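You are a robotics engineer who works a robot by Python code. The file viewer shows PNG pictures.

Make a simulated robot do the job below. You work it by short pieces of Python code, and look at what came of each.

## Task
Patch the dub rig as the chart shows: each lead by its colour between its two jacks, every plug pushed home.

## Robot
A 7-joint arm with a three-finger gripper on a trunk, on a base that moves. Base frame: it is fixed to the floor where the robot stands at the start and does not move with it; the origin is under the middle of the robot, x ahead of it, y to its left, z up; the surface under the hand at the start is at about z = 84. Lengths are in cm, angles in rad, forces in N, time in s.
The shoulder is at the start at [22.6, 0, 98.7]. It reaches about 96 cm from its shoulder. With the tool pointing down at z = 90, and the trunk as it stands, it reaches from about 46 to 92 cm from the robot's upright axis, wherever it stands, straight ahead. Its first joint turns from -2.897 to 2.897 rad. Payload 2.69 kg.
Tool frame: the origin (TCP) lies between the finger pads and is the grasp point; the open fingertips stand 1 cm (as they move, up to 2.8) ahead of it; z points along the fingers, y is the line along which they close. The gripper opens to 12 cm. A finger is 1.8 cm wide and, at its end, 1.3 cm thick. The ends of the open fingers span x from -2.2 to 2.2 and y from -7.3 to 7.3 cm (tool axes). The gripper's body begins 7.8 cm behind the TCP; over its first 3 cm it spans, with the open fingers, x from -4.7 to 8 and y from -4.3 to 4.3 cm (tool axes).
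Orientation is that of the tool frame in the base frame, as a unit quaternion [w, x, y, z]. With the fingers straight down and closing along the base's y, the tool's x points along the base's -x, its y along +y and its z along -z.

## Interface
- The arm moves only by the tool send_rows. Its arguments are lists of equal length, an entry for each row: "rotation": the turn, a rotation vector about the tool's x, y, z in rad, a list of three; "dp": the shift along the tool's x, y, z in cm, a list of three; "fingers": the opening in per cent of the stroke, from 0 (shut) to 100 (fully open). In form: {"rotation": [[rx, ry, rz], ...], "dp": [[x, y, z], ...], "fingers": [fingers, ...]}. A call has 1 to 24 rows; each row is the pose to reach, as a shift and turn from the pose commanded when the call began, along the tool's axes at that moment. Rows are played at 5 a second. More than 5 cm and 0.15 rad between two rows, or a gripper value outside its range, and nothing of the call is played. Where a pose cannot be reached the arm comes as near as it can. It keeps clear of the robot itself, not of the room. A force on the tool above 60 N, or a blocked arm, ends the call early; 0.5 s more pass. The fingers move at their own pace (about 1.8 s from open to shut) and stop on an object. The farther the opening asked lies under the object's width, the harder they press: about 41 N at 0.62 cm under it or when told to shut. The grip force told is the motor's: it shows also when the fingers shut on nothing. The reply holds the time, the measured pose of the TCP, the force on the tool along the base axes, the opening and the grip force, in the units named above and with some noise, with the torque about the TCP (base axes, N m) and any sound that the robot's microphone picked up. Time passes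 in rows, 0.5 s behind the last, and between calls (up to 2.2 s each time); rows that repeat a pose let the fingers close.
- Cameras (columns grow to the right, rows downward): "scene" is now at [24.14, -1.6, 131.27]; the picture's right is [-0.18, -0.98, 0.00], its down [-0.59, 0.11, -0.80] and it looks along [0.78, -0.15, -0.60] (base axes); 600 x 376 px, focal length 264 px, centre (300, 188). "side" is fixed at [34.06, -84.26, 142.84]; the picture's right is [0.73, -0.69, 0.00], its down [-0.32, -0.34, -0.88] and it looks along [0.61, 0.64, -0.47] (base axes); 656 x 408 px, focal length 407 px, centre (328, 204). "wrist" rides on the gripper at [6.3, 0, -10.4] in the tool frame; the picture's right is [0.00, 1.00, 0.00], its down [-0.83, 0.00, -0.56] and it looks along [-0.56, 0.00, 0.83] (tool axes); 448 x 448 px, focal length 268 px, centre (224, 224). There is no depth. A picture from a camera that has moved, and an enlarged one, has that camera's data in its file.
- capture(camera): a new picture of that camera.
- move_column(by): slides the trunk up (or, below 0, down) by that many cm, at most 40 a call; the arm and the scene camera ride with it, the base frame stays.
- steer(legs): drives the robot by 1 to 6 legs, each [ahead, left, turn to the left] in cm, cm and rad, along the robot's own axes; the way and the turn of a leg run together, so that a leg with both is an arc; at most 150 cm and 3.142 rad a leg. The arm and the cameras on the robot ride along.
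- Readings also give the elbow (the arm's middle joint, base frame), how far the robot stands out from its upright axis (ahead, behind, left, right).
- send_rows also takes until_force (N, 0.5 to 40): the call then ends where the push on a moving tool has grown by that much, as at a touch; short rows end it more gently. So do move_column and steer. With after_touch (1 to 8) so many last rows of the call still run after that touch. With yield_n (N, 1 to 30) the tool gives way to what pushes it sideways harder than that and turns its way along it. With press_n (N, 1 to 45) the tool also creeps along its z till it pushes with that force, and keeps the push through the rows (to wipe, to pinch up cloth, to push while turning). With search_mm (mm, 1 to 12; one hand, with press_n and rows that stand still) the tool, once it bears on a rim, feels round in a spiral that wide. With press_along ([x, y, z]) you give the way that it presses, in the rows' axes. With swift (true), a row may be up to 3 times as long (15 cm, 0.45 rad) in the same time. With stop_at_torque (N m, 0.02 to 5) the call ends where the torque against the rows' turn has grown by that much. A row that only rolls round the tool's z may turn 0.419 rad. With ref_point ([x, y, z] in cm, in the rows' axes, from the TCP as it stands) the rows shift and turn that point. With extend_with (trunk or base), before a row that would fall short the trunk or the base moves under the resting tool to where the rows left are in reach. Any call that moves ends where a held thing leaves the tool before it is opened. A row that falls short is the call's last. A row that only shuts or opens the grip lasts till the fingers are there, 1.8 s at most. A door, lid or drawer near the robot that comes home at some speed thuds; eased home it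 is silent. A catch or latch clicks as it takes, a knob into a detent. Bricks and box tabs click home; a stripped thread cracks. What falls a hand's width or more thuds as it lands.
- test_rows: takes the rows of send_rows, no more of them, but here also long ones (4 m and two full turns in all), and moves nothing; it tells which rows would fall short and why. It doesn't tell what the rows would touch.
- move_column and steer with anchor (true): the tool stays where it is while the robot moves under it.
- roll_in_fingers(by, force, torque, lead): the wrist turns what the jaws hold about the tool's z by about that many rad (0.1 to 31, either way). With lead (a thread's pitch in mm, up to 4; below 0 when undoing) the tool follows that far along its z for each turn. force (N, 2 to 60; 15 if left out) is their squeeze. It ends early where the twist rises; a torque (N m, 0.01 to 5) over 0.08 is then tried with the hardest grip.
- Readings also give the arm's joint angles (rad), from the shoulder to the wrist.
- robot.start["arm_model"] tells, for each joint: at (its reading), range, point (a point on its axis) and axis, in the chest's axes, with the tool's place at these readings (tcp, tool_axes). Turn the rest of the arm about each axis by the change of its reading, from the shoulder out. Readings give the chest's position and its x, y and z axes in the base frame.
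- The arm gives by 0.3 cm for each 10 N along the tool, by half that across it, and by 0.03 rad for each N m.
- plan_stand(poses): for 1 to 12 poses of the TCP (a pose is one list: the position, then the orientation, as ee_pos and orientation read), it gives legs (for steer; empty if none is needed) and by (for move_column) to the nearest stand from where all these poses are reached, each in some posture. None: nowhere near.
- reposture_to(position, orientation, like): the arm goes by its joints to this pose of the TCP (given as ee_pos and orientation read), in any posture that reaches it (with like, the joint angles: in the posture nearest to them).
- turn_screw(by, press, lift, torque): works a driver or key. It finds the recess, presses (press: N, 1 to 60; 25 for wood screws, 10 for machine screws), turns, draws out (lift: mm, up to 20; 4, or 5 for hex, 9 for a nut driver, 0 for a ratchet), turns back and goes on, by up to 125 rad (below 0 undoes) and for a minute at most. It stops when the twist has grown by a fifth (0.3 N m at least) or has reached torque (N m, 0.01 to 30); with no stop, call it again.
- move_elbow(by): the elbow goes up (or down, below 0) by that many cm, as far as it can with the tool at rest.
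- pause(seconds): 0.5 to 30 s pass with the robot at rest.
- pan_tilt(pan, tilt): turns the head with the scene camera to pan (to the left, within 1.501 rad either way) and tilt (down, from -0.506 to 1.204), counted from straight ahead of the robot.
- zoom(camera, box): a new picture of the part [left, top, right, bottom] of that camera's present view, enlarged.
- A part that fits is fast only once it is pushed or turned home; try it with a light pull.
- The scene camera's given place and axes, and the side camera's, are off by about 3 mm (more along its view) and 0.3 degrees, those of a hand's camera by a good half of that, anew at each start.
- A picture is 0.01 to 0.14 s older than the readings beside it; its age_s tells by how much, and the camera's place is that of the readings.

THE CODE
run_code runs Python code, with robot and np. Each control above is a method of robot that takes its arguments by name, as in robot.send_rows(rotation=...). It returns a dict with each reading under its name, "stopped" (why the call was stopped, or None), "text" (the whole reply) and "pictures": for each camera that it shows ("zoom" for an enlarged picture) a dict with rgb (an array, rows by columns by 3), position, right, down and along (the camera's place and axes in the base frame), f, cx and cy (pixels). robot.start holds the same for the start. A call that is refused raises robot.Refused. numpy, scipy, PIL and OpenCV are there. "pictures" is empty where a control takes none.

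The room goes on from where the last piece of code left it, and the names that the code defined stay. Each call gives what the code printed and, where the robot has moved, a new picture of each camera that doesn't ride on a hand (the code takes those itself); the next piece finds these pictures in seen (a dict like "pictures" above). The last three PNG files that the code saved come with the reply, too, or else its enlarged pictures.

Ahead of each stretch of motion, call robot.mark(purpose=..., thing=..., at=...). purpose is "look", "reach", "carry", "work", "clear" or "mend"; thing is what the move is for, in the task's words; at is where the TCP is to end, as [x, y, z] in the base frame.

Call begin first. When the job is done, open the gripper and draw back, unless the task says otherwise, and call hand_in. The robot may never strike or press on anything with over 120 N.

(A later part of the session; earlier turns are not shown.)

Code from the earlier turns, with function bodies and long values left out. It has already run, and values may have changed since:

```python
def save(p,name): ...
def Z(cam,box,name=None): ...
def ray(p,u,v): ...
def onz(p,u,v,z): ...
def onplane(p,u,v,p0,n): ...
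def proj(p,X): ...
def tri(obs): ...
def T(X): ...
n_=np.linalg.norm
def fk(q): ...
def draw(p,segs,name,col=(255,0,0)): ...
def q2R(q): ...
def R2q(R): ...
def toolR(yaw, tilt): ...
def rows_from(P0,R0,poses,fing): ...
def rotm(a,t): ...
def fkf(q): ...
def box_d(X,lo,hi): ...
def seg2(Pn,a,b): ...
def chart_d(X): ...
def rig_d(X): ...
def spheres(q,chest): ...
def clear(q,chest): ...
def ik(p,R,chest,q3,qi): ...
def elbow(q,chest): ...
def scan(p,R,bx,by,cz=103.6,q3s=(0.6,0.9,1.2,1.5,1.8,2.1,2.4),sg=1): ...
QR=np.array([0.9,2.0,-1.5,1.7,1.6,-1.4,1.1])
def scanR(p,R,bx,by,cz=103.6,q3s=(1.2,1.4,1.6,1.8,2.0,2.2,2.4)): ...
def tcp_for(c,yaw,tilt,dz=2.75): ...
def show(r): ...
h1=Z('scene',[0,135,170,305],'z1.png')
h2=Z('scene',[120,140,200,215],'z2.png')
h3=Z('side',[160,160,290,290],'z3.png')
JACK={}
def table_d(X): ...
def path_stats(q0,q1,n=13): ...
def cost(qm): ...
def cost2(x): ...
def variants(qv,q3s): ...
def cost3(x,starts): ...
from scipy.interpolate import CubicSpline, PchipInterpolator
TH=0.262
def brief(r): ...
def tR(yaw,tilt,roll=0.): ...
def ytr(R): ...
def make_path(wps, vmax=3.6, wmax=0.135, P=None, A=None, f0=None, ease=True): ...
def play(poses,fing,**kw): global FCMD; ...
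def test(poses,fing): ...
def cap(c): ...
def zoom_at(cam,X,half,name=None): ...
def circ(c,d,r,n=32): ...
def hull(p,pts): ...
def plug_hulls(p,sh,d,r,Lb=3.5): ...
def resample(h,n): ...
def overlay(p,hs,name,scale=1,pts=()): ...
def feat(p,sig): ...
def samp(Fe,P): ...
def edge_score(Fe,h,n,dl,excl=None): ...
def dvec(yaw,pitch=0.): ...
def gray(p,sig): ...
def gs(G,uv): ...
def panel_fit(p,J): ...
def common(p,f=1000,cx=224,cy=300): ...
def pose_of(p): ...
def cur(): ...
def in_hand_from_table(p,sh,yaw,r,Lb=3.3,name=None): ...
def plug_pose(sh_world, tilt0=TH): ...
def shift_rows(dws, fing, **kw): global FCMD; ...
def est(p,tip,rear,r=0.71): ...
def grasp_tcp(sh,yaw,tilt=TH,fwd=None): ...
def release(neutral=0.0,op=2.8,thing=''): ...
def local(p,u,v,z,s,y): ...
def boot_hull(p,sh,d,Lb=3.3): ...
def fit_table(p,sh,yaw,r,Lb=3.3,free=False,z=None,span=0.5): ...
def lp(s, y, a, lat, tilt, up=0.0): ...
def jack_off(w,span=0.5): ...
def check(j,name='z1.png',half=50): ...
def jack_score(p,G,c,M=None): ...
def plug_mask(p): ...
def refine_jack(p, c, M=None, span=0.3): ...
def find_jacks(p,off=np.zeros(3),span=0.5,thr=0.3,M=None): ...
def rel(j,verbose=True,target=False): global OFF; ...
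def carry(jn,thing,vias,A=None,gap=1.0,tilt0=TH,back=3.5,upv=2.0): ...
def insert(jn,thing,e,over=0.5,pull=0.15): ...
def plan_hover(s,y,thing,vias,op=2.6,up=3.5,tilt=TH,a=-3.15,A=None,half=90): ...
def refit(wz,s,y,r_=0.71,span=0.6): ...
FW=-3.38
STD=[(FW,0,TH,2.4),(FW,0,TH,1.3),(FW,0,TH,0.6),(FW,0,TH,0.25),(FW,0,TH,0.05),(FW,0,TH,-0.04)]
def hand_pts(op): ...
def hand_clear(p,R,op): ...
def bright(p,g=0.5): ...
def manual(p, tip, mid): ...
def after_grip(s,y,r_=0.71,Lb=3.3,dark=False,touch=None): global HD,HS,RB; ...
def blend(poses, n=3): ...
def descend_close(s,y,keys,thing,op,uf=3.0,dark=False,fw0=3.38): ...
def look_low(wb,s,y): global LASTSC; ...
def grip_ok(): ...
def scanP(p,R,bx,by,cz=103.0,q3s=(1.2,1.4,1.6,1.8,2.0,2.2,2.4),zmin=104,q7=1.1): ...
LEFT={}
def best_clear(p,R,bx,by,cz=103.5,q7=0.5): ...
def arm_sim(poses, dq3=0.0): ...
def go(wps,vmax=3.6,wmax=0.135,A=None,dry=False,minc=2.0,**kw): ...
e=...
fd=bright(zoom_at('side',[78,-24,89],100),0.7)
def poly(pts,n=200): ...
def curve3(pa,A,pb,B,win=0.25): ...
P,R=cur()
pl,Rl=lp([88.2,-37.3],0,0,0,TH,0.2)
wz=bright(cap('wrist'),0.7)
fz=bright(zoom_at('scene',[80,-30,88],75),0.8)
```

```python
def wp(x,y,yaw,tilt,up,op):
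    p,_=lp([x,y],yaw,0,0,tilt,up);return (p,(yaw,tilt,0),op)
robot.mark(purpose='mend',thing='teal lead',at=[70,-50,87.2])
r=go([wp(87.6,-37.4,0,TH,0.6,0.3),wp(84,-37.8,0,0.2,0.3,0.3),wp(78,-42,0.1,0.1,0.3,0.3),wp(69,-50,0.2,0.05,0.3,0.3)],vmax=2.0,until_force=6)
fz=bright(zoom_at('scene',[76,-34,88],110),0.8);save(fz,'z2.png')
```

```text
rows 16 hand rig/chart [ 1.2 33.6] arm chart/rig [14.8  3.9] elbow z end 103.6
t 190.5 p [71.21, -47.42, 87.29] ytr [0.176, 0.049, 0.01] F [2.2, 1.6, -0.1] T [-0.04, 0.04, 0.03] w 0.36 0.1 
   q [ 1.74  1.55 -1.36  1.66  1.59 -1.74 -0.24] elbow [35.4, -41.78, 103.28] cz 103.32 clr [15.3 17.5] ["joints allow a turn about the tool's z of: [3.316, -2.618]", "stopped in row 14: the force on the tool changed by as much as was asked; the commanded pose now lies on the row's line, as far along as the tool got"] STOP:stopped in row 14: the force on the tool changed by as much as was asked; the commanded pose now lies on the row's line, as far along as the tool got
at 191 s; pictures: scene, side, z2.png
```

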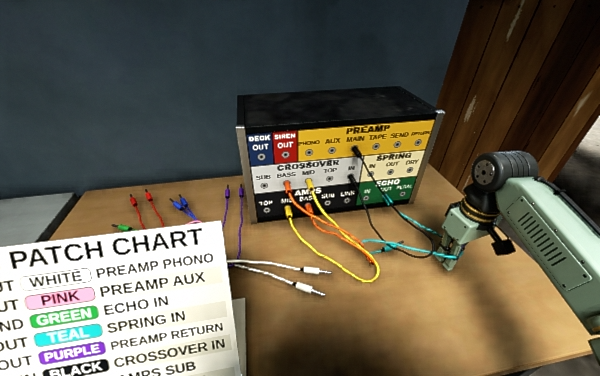

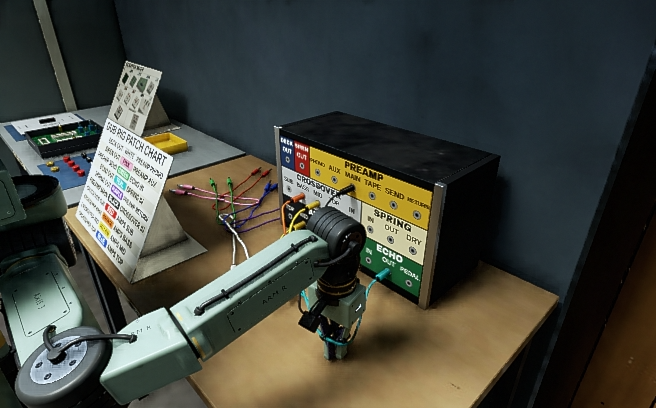

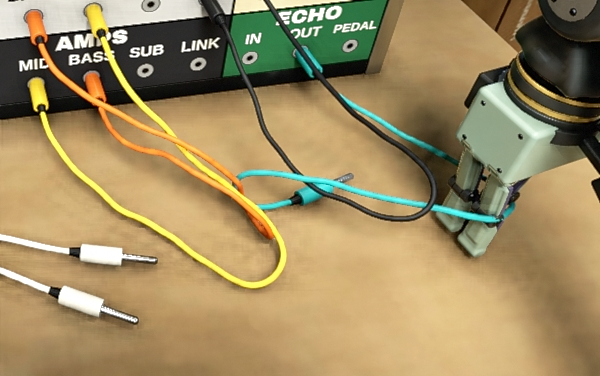

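```python
fz=bright(zoom_at('scene',[74,-27,87],40),0.8);save(fz,'z1.png')
wz=bright(cap('wrist'),0.7);save(wz,'z2.png')
fd=bright(zoom_at('side',[76,-36,89],80),0.7);save(fd,'z3.png')
```

```text
at 191 s; pictures: z1.png, z2.png, z3.png
```

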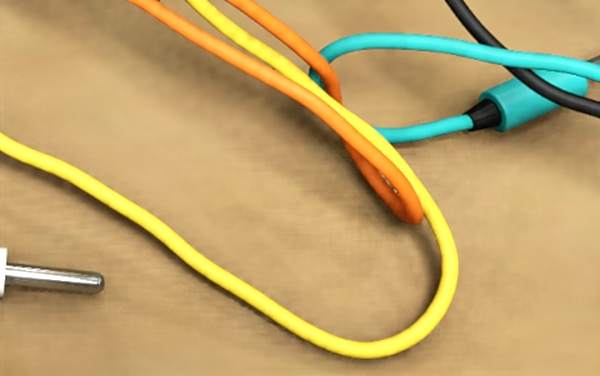

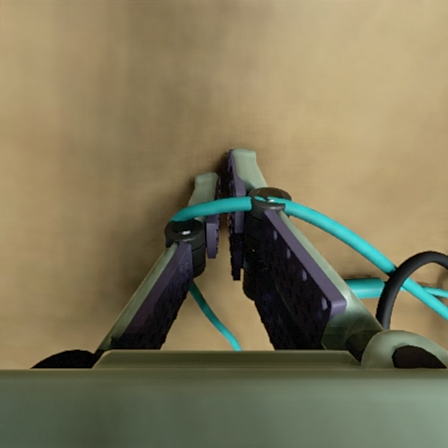

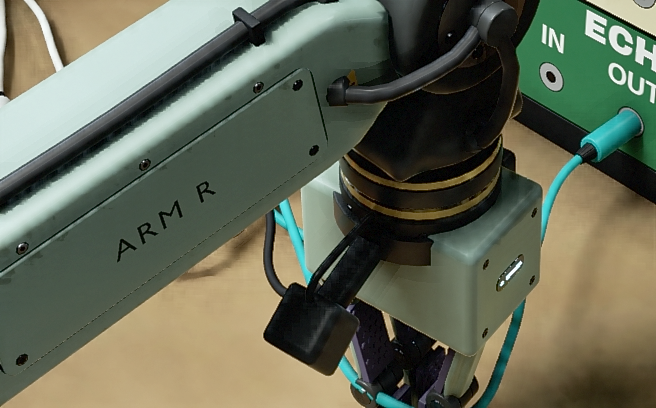

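```python
robot.mark(purpose='mend',thing='teal lead',at=[81,-61,87.2])
r=go([wp(73.5,-51,0.25,0.05,0.3,0.3),wp(77,-56,0.45,0.05,0.3,0.3),wp(81,-61,0.7,0.05,0.3,0.3)],vmax=2.0,until_force=8)
fz=bright(zoom_at('scene',[76,-38,88],110),0.8);save(fz,'z2.png')
```

```text
rows 11 hand rig/chart [10.6 41.9] arm chart/rig [15.1  8.7] elbow z end 106.0
t 197.9 p [81.09, -61.08, 87.3] ytr [0.694, 0.05, -0.009] F [0.1, 2.3, 0.1] T [-0.05, 0.03, 0.02] w 0.36 0.0 
   q [ 1.24  1.61 -1.38  0.63  1.49 -1.7  -1.29] elbow [52.58, -38.23, 105.88] cz 103.88 clr [15.4  8.9] ["joints allow a turn about the tool's z of: [4.189, -1.571]"]
at 198 s; pictures: scene, side, z2.png
```

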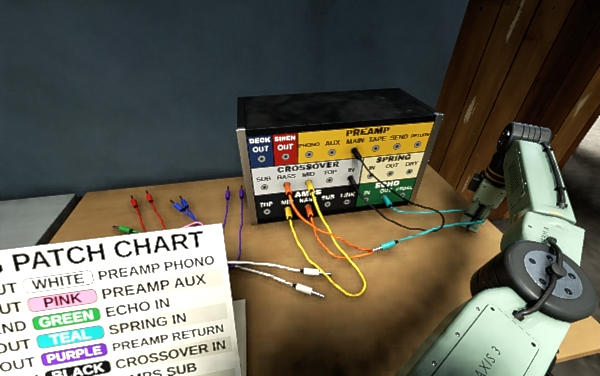

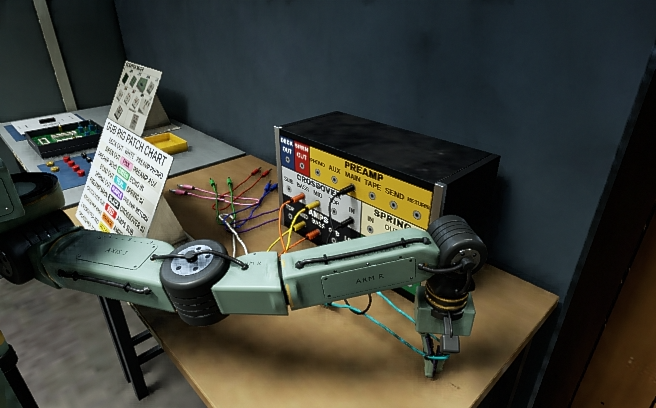

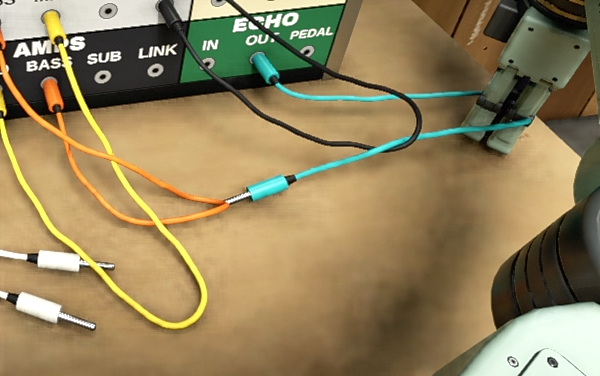

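```python
fz=bright(zoom_at('scene',[75,-30,87],35),0.8);save(fz,'z1.png')
fd=bright(zoom_at('side',[80,-52,89],80),0.7);save(fd,'z3.png')
```

```text
at 198 s; pictures: z1.png, z3.png
```

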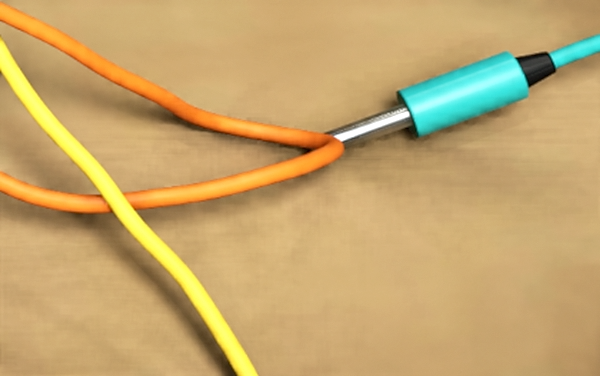

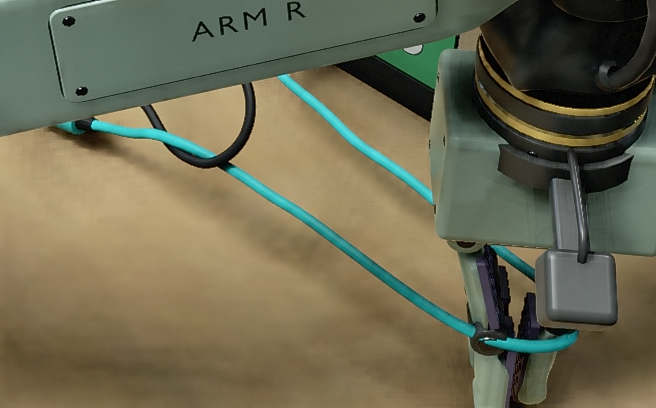

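```python
robot.mark(purpose='mend',thing='teal lead',at=[60,-57,87.2])
r=go([wp(74,-62,0.55,0.05,0.3,0.3),wp(66,-61,0.4,0.05,0.3,0.3),wp(60,-58,0.3,0.05,0.3,0.3)],vmax=2.0,until_force=6)
fz=bright(zoom_at('scene',[72,-42,88],120),0.8);save(fz,'z2.png')
```

```text
rows 13 hand rig/chart [11.2 51.6] arm chart/rig [15.4  9.2] elbow z end 102.6
t 200.4 p [77.72, -61.33, 87.71] ytr [0.628, 0.046, -0.009] F [2.1, 3.7, -0.2] T [-0.05, 0.01, 0.1] w 0.32 0.1 
   q [ 1.37  1.59 -1.35  0.81  1.48 -1.72 -1.18] elbow [48.24, -40.0, 105.43] cz 103.88 clr [15.4 11.9] ["joints allow a turn about the tool's z of: [4.189, -1.745]", "stopped in row 4: the force on the tool changed by as much as was asked; the commanded pose now lies on the row's line, as far along as the tool got"] STOP:stopped in row 4: the force on the tool changed by as much as was asked; the commanded pose now lies on the row's line, as far along as the tool got
at 200 s; pictures: scene, side, z2.png
```

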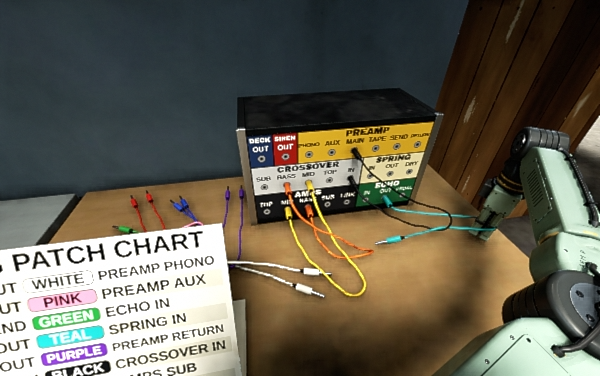

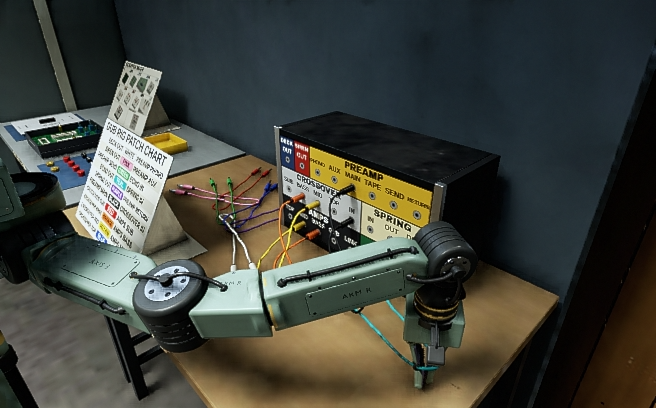

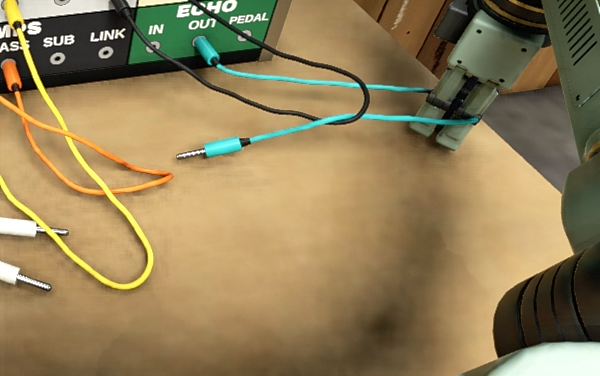

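```python
P,R=cur();a=ytr(R)
robot.mark(purpose='clear',thing='teal lead',at=(P+[0.5,5,10]).tolist())
r=go([(P+[0.8,2.8,0.1],a,0.3),(P+[0.8,3.8,3],a,0.3),(P+[0.0,4.5,11],a+[-0.15,0.05,0],0.3)],vmax=2.0)
fz=bright(zoom_at('scene',[76,-42,88],110),0.8);save(fz,'z2.png')
fd=bright(zoom_at('side',[78,-48,89],110),0.7);save(fd,'z3.png')
```

```text
rows 10 hand rig/chart [10.7 51.5] arm chart/rig [15.3  9.7] elbow z end 110.1
t 202.7 p [77.76, -56.92, 98.88] ytr [0.477, 0.1, -0.004] F [0.7, 1.4, -1.1] T [0.03, 0.0, 0.04] w 0.37 0.0 
   q [ 1.41  1.71 -1.22  0.95  1.56 -1.87 -0.9 ] elbow [46.63, -40.04, 110.12] cz 103.87 clr [15.4 13.1] ["joints allow a turn about the tool's z of: [3.84, -2.094]"]
at 203 s; pictures: scene, side, z2.png, z3.png
```

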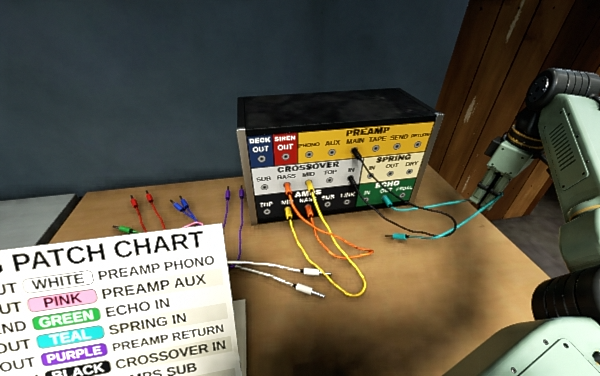

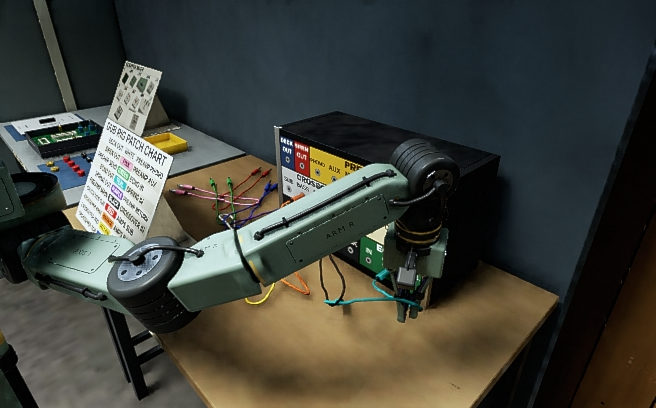

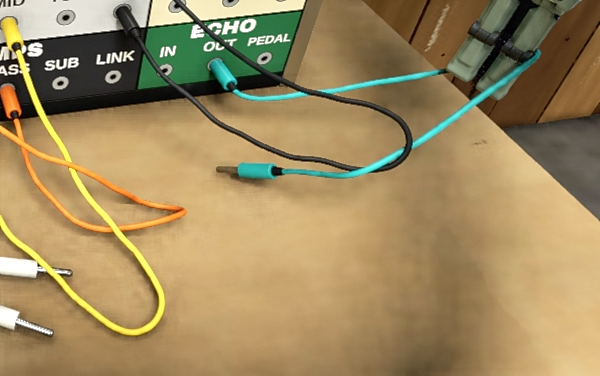

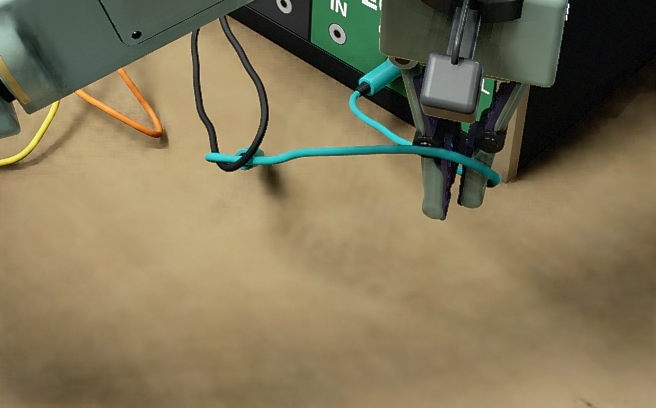

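```python
P,R=cur();a=ytr(R)
robot.mark(purpose='mend',thing='teal lead',at=(P+[0,3,7]).tolist())
r=go([(P+[0.3,3.5,0.5],a+[0,0,0.3],0.3),(P+[0,3.0,7],a+[0,0,0.4],0.3)],vmax=1.8,wmax=0.1)
fz=bright(zoom_at('scene',[76,-42,90],110),0.8);save(fz,'z2.png')
fd=bright(zoom_at('side',[78,-48,92],110),0.7);save(fd,'z3.png')
```

```text
rows 9 hand rig/chart [10.  49.3] arm chart/rig [15.3  8.7] elbow z end 116.2
TEST would fall short: row 5, 6, 7, 8, 9 (row 5: joint 6 at its end (1 is at the shoulder); short by 0.4 cm and 0.017 rad; no clear posture reaches the last pose from here; it does with the base 0.0 cm ahead and -20.0 to the left; it does with the tool turned by [-0.471, -0.227, -0.052] rad about the base axes; with extend_with the robot looks for a place from which the rows are in reach)
at 203 s; pictures: scene, side, z2.png, z3.png
```

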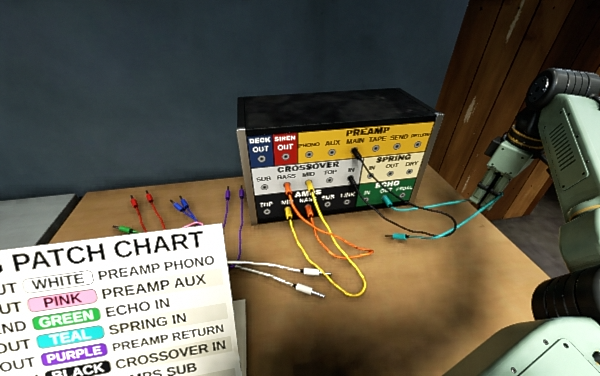

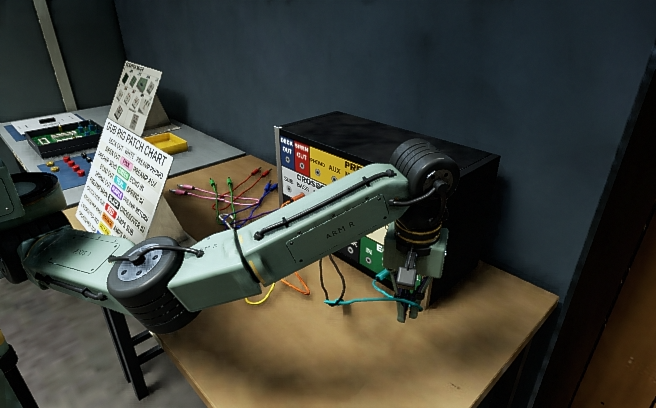

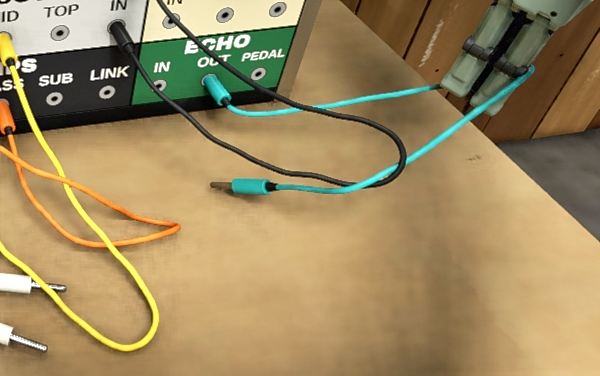

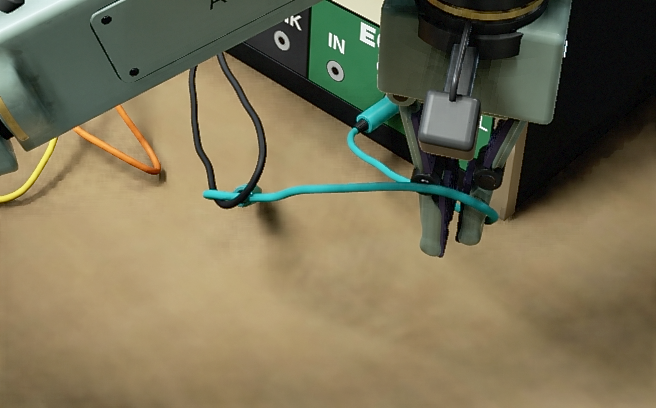

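```python
P,R=cur();a=ytr(R)
r=go([(P+[0.8,2.5,1.0],a+[0,0.02,0],0.3),(P+[0.8,3.5,8],a+[-0.1,0.12,-0.03],0.3)],vmax=1.8,wmax=0.1,until_force=4)
fz=bright(zoom_at('scene',[76,-42,90],110),0.8);save(fz,'z2.png')
fd=bright(zoom_at('side',[78,-48,92],110),0.7);save(fd,'z3.png')
```

```text
rows 8 hand rig/chart [10.4 48.8] arm chart/rig [15.3 12.2] elbow z end 112.8
t 206.8 p [78.52, -53.31, 104.76] ytr [0.403, 0.196, -0.022] F [0.4, 2.2, -2.6] T [0.08, -0.02, 0.04] w 0.37 0.1 
   q [ 1.46  1.79 -1.2   1.05  1.71 -1.84 -0.72] elbow [44.79, -39.76, 112.95] cz 103.73 clr [15.3 14.7] ["joints allow a turn about the tool's z of: [3.665, -2.269]", "stopped in row 7: the force on the tool changed by as much as was asked; the commanded pose now lies on the row's line, as far along as the tool got"] STOP:stopped in row 7: the force on the tool changed by as much as was asked; the commanded pose now lies on the row's line, as far along as the tool got
at 207 s; pictures: scene, side, z2.png, z3.png
```

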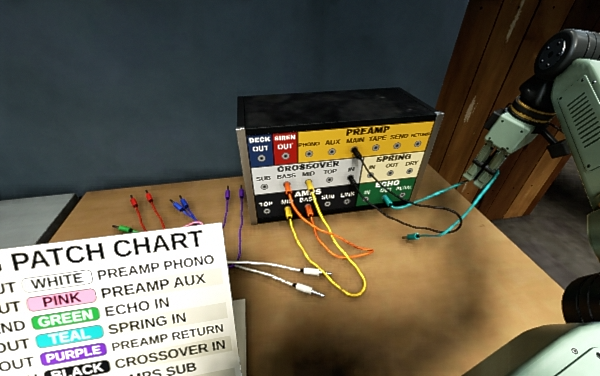

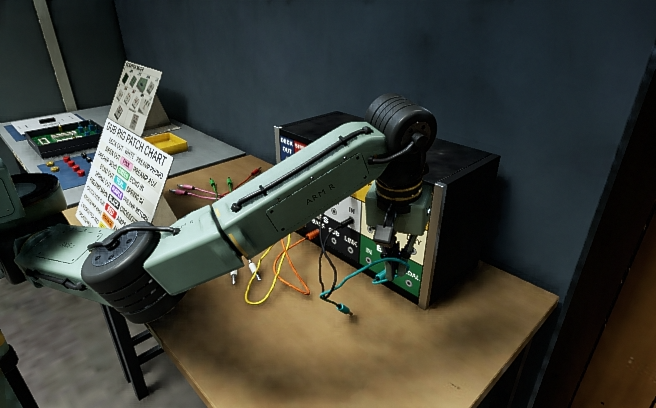

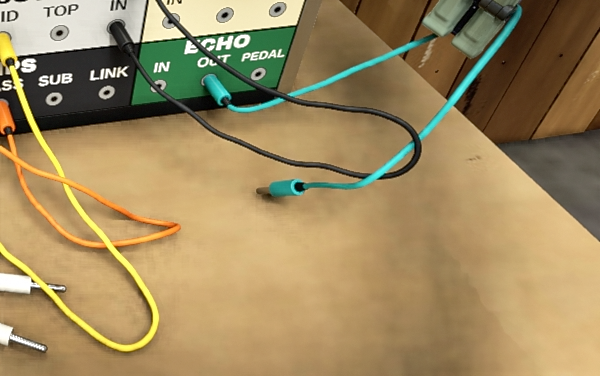

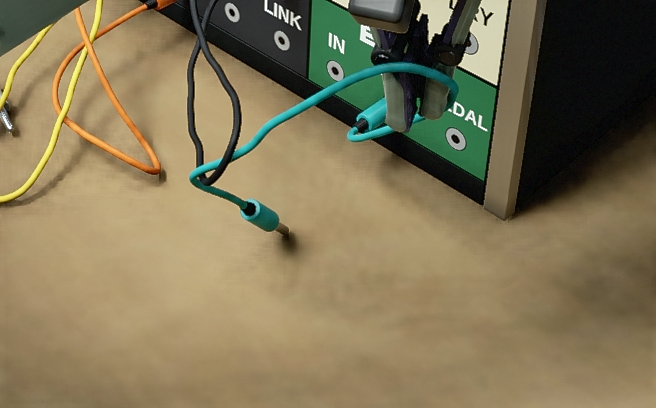

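```python
P,R=cur()
save(bright(zoom_at('side',P,40),0.55),'z1.png')
save(bright(zoom_at('scene',P,45),0.7),'z2.png')
save(bright(cap('wrist'),0.6),'z3.png')
```

```text
at 207 s; pictures: z1.png, z2.png, z3.png
```

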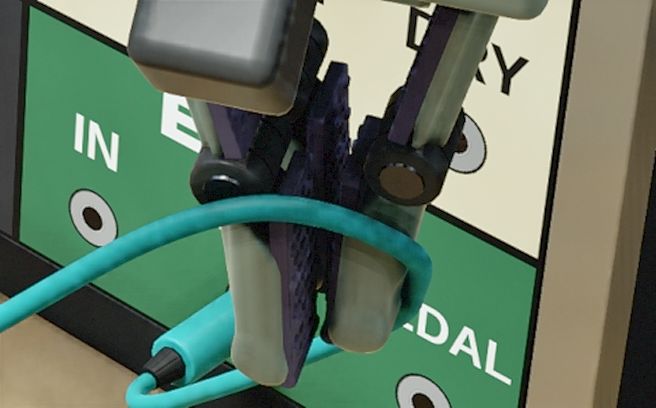

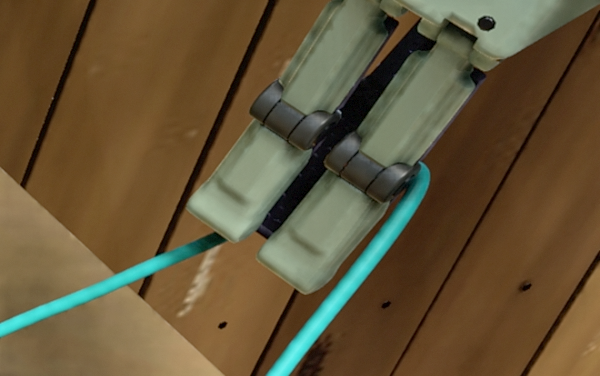

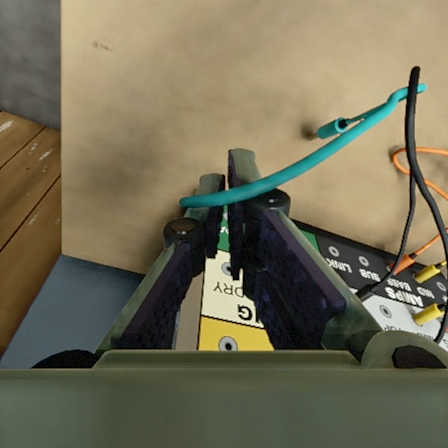

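```python
P,R=cur();a=ytr(R)
r=go([([80,-48.5,107],(0.3,0.26,0),0.0),([80.5,-45,112],(0.2,0.3,0),0.0)],vmax=1.8,wmax=0.1,until_force=5)
fz=bright(zoom_at('scene',[78,-42,94],110),0.8);save(fz,'z2.png')
fd=bright(zoom_at('side',[78,-46,95],110),0.7);save(fd,'z3.png')
```

```text
rows 9 hand rig/chart [ 9.2 41.8] arm chart/rig [15.3 14.5] elbow z end 115.6
t 212.8 p [80.61, -45.03, 111.99] ytr [0.196, 0.3, -0.001] F [-0.4, 0.4, -0.6] T [0.04, 0.0, 0.0] w 0.01 33.5 
   q [ 1.48  1.85 -1.08  1.24  1.8  -1.83 -0.28] elbow [43.97, -39.46, 114.96] cz 103.65 clr [15.4 18.1] ["joints allow a turn about the tool's z of: [1.92, -2.618]"]
at 213 s; pictures: scene, side, z2.png, z3.png
```

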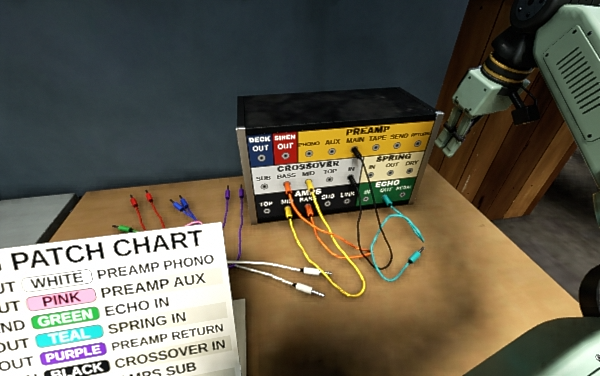

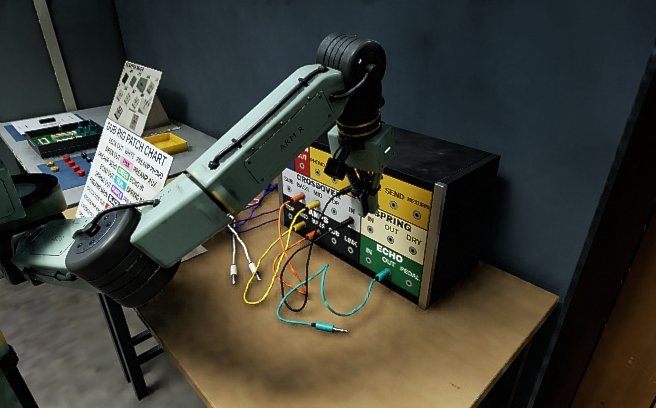

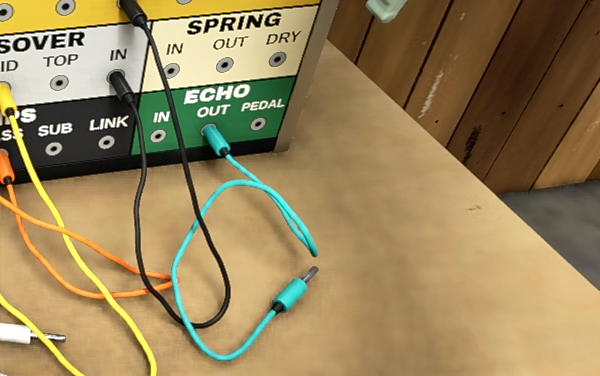

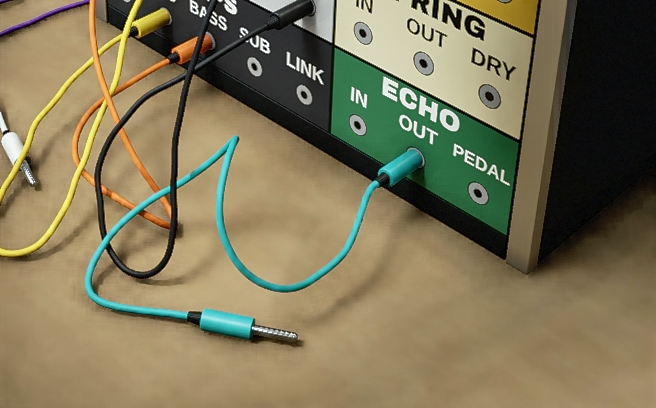

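```python
tz=zoom_at('side',JACK['ECHO OUT']-[1.5,0,0],28);overlay(tz,[plug_hulls(tz,JACK['ECHO OUT']+[-0.2,-0.2,0.2],np.array([1.,0,0]),0.71,3.3)[0]],'z1.png')
cz=zoom_at('scene',[65.8,-1.5,111.3],50,'z2.png')
lz=bright(zoom_at('scene',[98,15,85],75),0.7);save(lz,'z3.png')
print(proj(cz,[65.8,-1.5,111.3]), proj(h3,[65.8,-1.5,111.3]))
```

```text
[300.29 187.88] [153.41 -17.43]
at 213 s; pictures: z1.png, z2.png, z3.png
```

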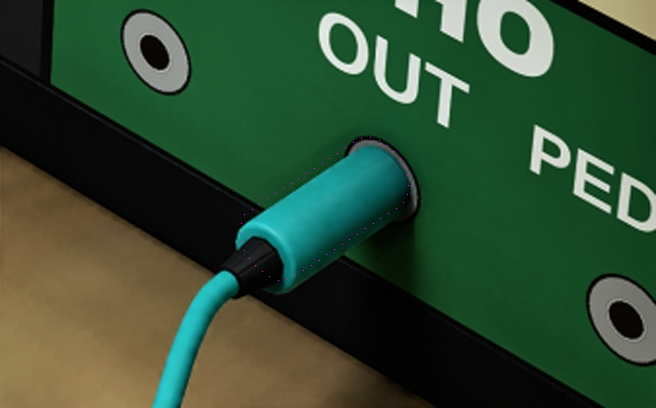

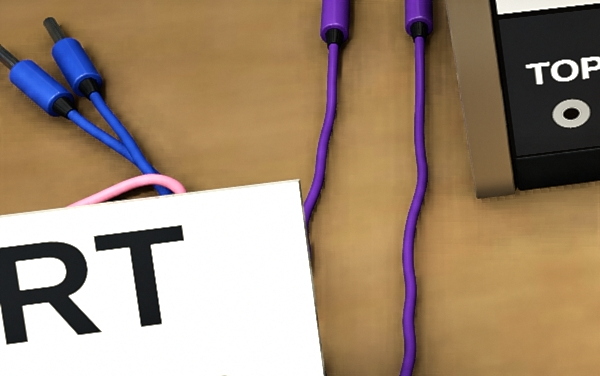

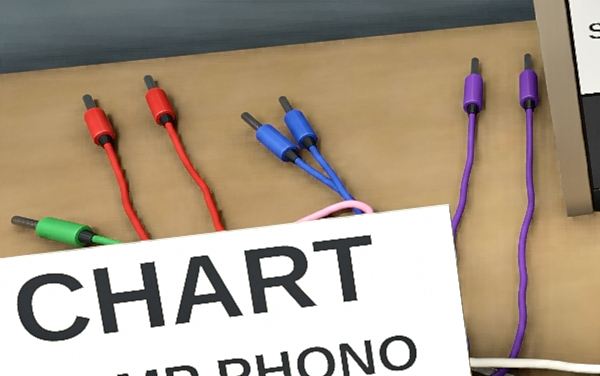

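```python
print(tri([(h1,289,14),(cz,299,180)]),tri([(h2,157,6),(cz,299,180)]))
for nm,tip,rear in [('purpleL',(475,59),(473,107)),('purpleR',(528,54),(529,103))]:
    s,y,L=est(lz,tip,rear);s,y,_,_,sc=fit_table(lz,s,y,0.71,span=0.3);LEFT[nm]=(s,y);print(nm,s,y)
def both(p,R,bx,by,cz=103.6,q7=0.5):
    chest=np.array([bx+12.7,by,cz]);qi=QR.copy();qi[6]=q7;out=[]
    for q3 in np.arange(1.3,2.3,0.2):
        q,e=ik(np.array(p,float),R,chest,-q3,qi)
        if e<0.1: qi=q;c=clear(q,chest);out.append((round(elbow(q,chest)[2]),round(c[0],1),round(c[1],1)))
    return out
for bx,by in [(14.7,-6),(18,-8),(20,-10),(22,-12),(18,-13),(21,-16)]:
    print(bx,by)
    for nm,pose in [('greenL',lp(*LEFT['greenL'],FW,0,TH)),('mid',lp([86,12],0.8,0,0,TH,8)),('mid2',lp([82,0],0.5,0,0,TH,15))]: print('   ',nm,both(*pose,bx,by))
```

```text
(array([ 66.76,  -1.35, 110.7 ]), [0.05, 0.05]) (array([ 66.92,  -1.36, 110.6 ]), [0.11, 0.11])
purpleL [108.87   3.51  84.71] 0.0021773812367349593
purpleR [108.62  -0.76  84.71] 0.011464932899773359
14.7 -6
    greenL [(102, 2.1, 8.7), (107, 3.1, 8.5), (112, 3.3, 9.2), (116, 3.1, 10.8), (120, 4.1, 13.2)]
    mid [(110, 8.5, 9.4), (119, 9.0, 9.9)]
    mid2 [(124, 10.1, 10.9)]
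18 -8
    greenL [(101, 3.4, 6.2), (107, 4.2, 5.9), (112, 4.3, 6.7), (117, 4.0, 8.8), (121, 4.4, 11.8)]
    mid [(111, 10.0, 8.6), (121, 10.4, 10.0)]
    mid2 []
20 -10
    greenL [(101, 4.6, 4.7), (107, 5.2, 4.4), (113, 5.3, 5.3), (118, 4.8, 7.5), (121, 4.8, 10.8)]
    mid [(111, 10.6, 7.9), (122, 10.6, 10.0)]
    mid2 []
22 -12
    greenL [(101, 5.8, 3.4), (107, 6.3, 3.1), (113, 6.3, 3.9), (118, 5.6, 6.3), (122, 5.3, 9.8)]
    mid [(112, 10.6, 7.1), (122, 10.6, 9.6)]
    mid2 []
18 -13
    greenL [(102, 5.2, 6.4), (107, 6.0, 6.1), (111, 5.9, 6.7), (116, 5.3, 8.2), (119, 5.1, 10.8)]
    mid [(110, 10.6, 7.8), (119, 10.6, 9.5)]
    mid2 []
21 -16
    greenL [(102, 6.9, 4.5), (107, 7.7, 4.1), (111, 7.7, 4.7), (116, 6.9, 6.4), (119, 6.4, 9.1)]
    mid [(110, 10.6, 6.6), (120, 10.6, 8.9)]
    mid2 []
at 213 s; pictures: none, as the robot has not moved
```

```python
def chart_d(X):
    xz=X[:,[0,2]];d=np.minimum(np.minimum(seg2(xz,[51.7,84],[66.6,111.0]),seg2(xz,[70.6,84],[66.9,111.0])),seg2(xz,[51.7,84],[70.6,84]))
    dy=np.maximum(np.maximum(-1.5-X[:,1],X[:,1]-41.5),0);return np.hypot(d,dy)
def rig_d(X): return box_d(X,[92.3,-52.0,84],[114,-3.2,112.8])
sg,yg=LEFT['greenL'];sg=sg+[0.4,0.3,0]
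robot.mark(purpose='reach',thing='green lead',at=lp(sg,yg,FW,0,TH)[0].tolist())
r=brief(robot.steer(legs=[[4.3,-8,0]],anchor=True));print(r['robot x, y, heading'])
pl,Rl=lp(sg,yg,FW,0,TH,4.0)
WP=[([79,-28,106.5],(0.2,TH,0),2.0),([80.5,-8,101],(0.4,TH,0),2.8),([85.5,12,96],(0.85,TH,0),2.8),(pl,(yg,TH,0),2.8)]
go(WP,dry=True)
```

```text
t 215.7 p [80.63, -45.23, 112.02] ytr [0.194, 0.302, -0.003] F [0.9, -0.3, -0.1] T [0.05, 0.02, 0.0] w 0.01 33.2 
   q [ 1.62  1.83 -0.99  1.61  1.91 -1.81 -0.03] elbow [43.28, -48.11, 115.13] cz 103.55 clr [15.3 18.4]  
[19.11, -13.8, 0.001]
rows 25 hand rig/chart [7.4 5.1] arm chart/rig [6.1 5.8] elbow z end 112.1
at 216 s; pictures: scene, side
```

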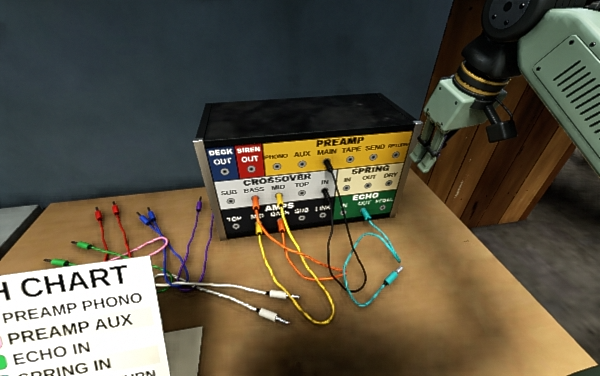

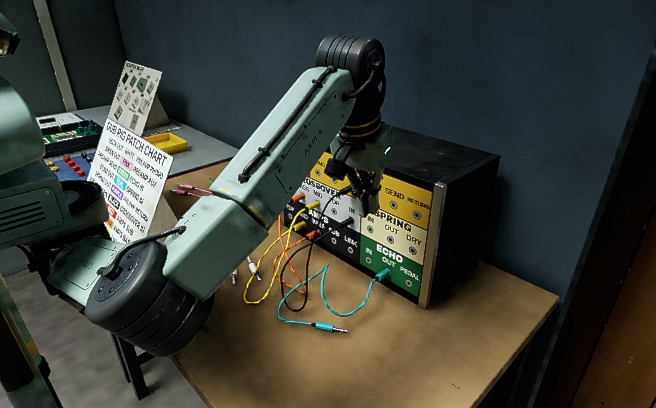

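```python
WP=[([78.5,-29,108],(0.2,TH,0),2.0),([81.5,-9,102.5],(0.4,TH,0),2.8),([86,12,96],(0.85,TH,0),2.8),(pl,(yg,TH,0),2.8)]
r=go(WP,vmax=3.9)
if r:
    wz=zoom_at('wrist',sg-dvec(yg)*2,90);s,y=refit(wz,sg,yg,span=0.8)
    save(bright(cap('wrist'),0.8),'z2.png')
```

```text
rows 23 hand rig/chart [6.4 6.3] arm chart/rig [6.1 5.8] elbow z end 112.2
t 221.2 p [91.52, 31.3, 91.54] ytr [1.201, 0.26, -0.0] F [-0.1, 0.6, 0.7] T [-0.01, 0.03, -0.01] w 2.76 0.2 
   q [-0.05  1.76 -1.53  1.25  1.71 -1.41  0.12] elbow [77.04, -8.25, 110.17] cz 103.35 clr [6.  5.7] ["joints allow a turn about the tool's z of: [2.967, -3.142]"] 
plug [92.17 35.1  84.71] 1.188 score 8.8
at 221 s; pictures: scene, side, z1.png, z2.png
```

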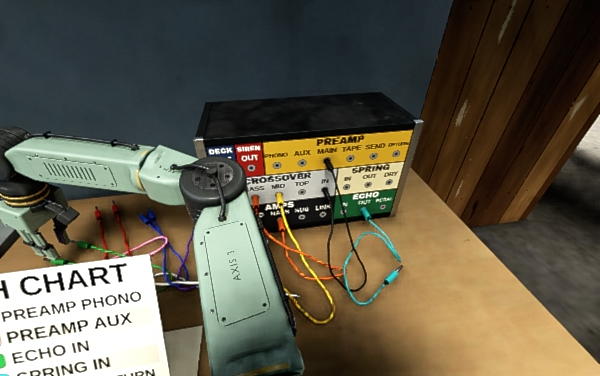

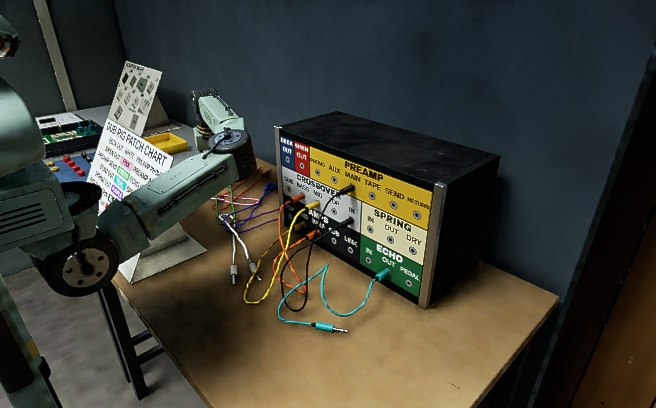

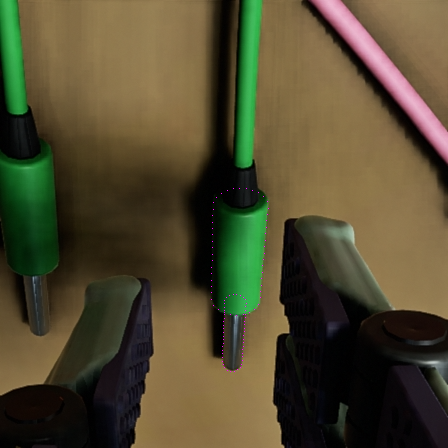

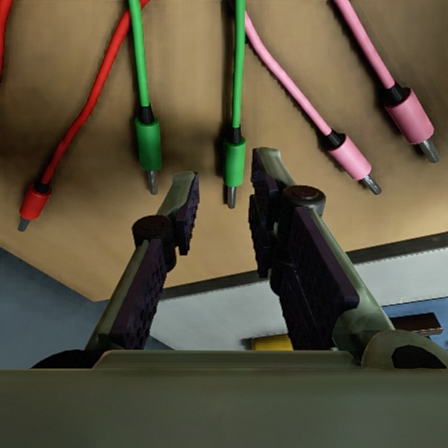

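```python
wg=descend_close(s,y,STD,'green lead',2.8)
if wg is not None and grip_ok():
    P,R=cur();a=ytr(R)
    robot.mark(purpose='carry',thing='green lead',at=plug_pose(JACK['ECHO IN'])[0].tolist())
    r=go([(P+[-1,-2,5],(a[0]-0.05,TH,0),0),([84,12,98],(0.8,TH,0),0),([81,-6,102],(0.35,TH,0),0),([78,-18,105],(0.1,TH,0),0)],vmax=2.8)
    lz=bright(zoom_at('scene',[86,10,87],90),0.75);save(lz,'z1.png')
    ld=bright(zoom_at('side',[86,12,87],75),0.7);save(ld,'z3.png')
```

```text
t 224.2 p [91.06, 32.07, 87.26] ytr [1.186, 0.263, 0.002] F [0.2, -0.1, 0.8] T [0.01, -0.02, 0.02] w 2.76 0.1 
   q [-0.06  1.7  -1.55  1.28  1.64 -1.36  0.16] elbow [77.44, -7.82, 107.8] cz 103.34 clr [5.9 5.7] ["joints allow a turn about the tool's z of: [2.793, -3.142]", "stopped in row 6: the force on the tool changed by as much as was asked; the commanded pose now lies on the row's line, as far along as the tool got"] STOP:stopped in row 6: the force on the tool changed by as much as was asked; the commanded pose now lies on the row's line, as far along as the tool got
forward 3.27 left 0.03 dyaw 0.005 up 0.02 score 7.7
t 225.3 p [91.06, 32.07, 87.26] ytr [1.186, 0.263, 0.002] F [-0.1, 0.0, 0.6] T [0.01, 0.01, 0.04] w 1.44 41.1 
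   q [-0.06  1.7  -1.55  1.28  1.64 -1.36  0.16] elbow [77.44, -7.82, 107.8] cz 103.35 clr [5.9 5.7] ['mean force: [-0.47, -0.19, 0.14]', "joints allow a turn about the tool's z of: [2.793, -3.142]"] 
HS [-2.47 -0.04  3.33] HD [-0.965, 0.005, 0.261] P [90.96 31.98 87.28] forward 3.26
rows 23 hand rig/chart [7.9 4.7] arm chart/rig [5.8 6. ] elbow z end 115.3
t 230.4 p [77.95, -17.89, 104.95] ytr [0.094, 0.263, -0.004] F [0.4, 0.6, -0.8] T [0.01, -0.06, -0.03] w 1.44 41.0 
   q [ 1.34  1.85 -0.94  2.2   1.97 -1.72  0.91] elbow [52.59, -46.23, 115.03] cz 103.17 clr [15.1 16.3] ["joints allow a turn about the tool's z of: [0.873, -4.014]"]
at 230 s; pictures: scene, side, z2.png, z1.png, z3.png
```

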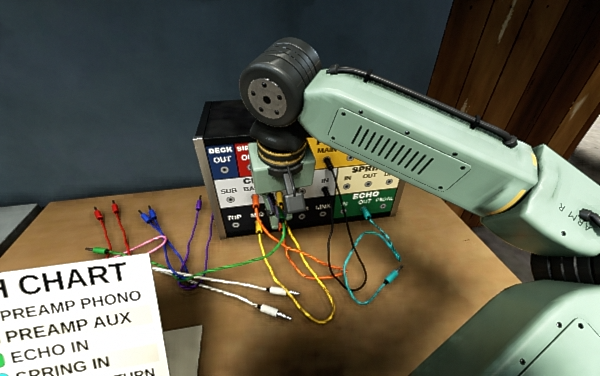

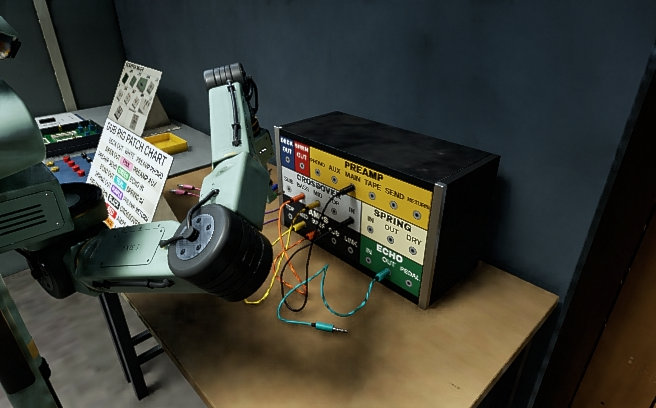

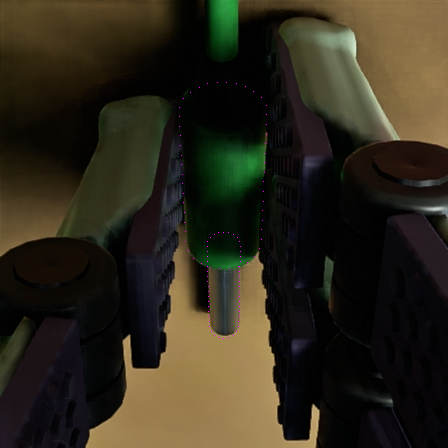

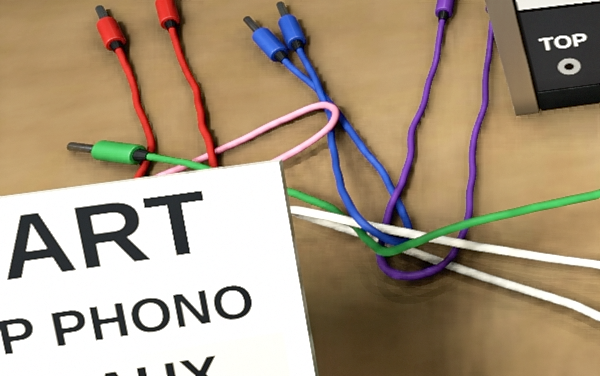

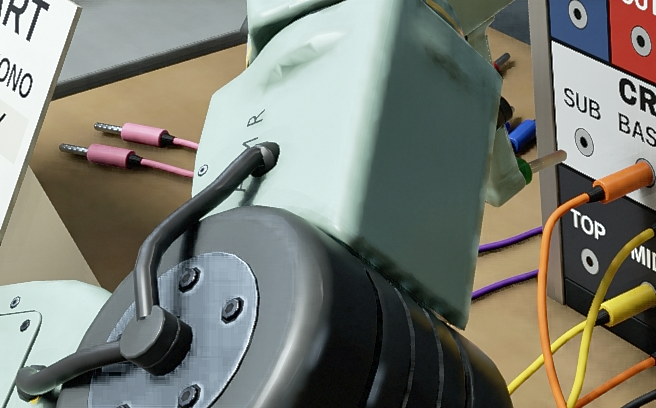

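```python
r=go([([78,-28,107],(0.03,TH,0),0),([80,-37,106.5],(0,TH,0),0)],vmax=2.5)
lz=bright(zoom_at('scene',[82,0,87],90),0.75);save(lz,'z1.png')
ld=bright(zoom_at('side',[82,0,87],75),0.7);save(ld,'z3.png')
```

```text
rows 10 hand rig/chart [ 9.6 14.4] arm chart/rig [15.  15.2] elbow z end 110.4
t 232.8 p [80.0, -37.09, 106.1] ytr [-0.001, 0.257, 0.006] F [0.2, 0.9, -0.1] T [0.0, -0.01, 0.0] w 1.44 41.0 
   q [ 1.63  1.81 -1.03  1.91  1.9  -1.74  0.41] elbow [42.83, -48.4, 113.07] cz 103.19 clr [15.1 15.2] ["joints allow a turn about the tool's z of: [1.222, -3.491]"]
at 233 s; pictures: scene, side, z1.png, z3.png
```

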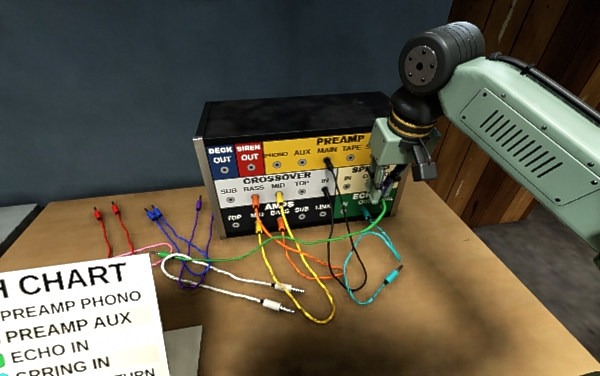

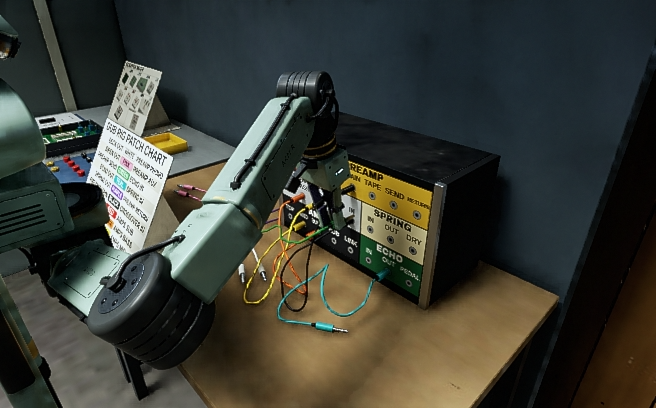

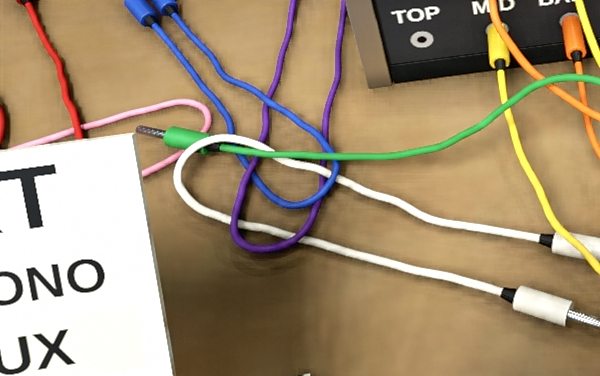

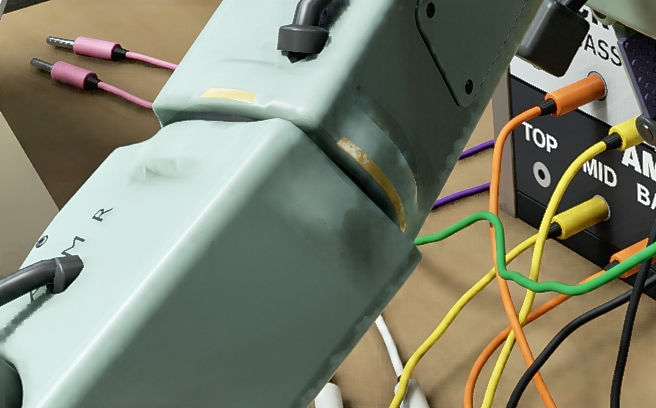

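```python
e=carry('ECHO IN','green lead',[([84.0,-37.0,103],(0,TH,0),0)],back=0.5,upv=4.0)
lz=bright(zoom_at('scene',[82,0,87],90),0.75);save(lz,'z2.png')
```

```text
rows 7 hand rig/chart [ 3.8 31.9] arm chart/rig [14.9  6.8] elbow z end 106.8
t 235.7 p [86.05, -35.63, 90.95] ytr [-0.007, 0.267, -0.005] F [-0.6, 0.1, -0.1] T [0.01, 0.03, 0.03] w 1.44 40.8 
   q [ 1.53  1.64 -1.34  2.    1.6  -1.52  0.5 ] elbow [46.94, -49.46, 106.51] cz 103.52 clr [15.3  6.8] ["joints allow a turn about the tool's z of: [2.443, -3.491]"] 
jacks 3 T res [0.04 0.03 0.01] off [-0.   -0.09  0.03] shoulder-jack [-3.74 -0.07  0.02] dir [1.0, 0.002, 0.002]
at 236 s; pictures: scene, side, z1.png, z2.png
```

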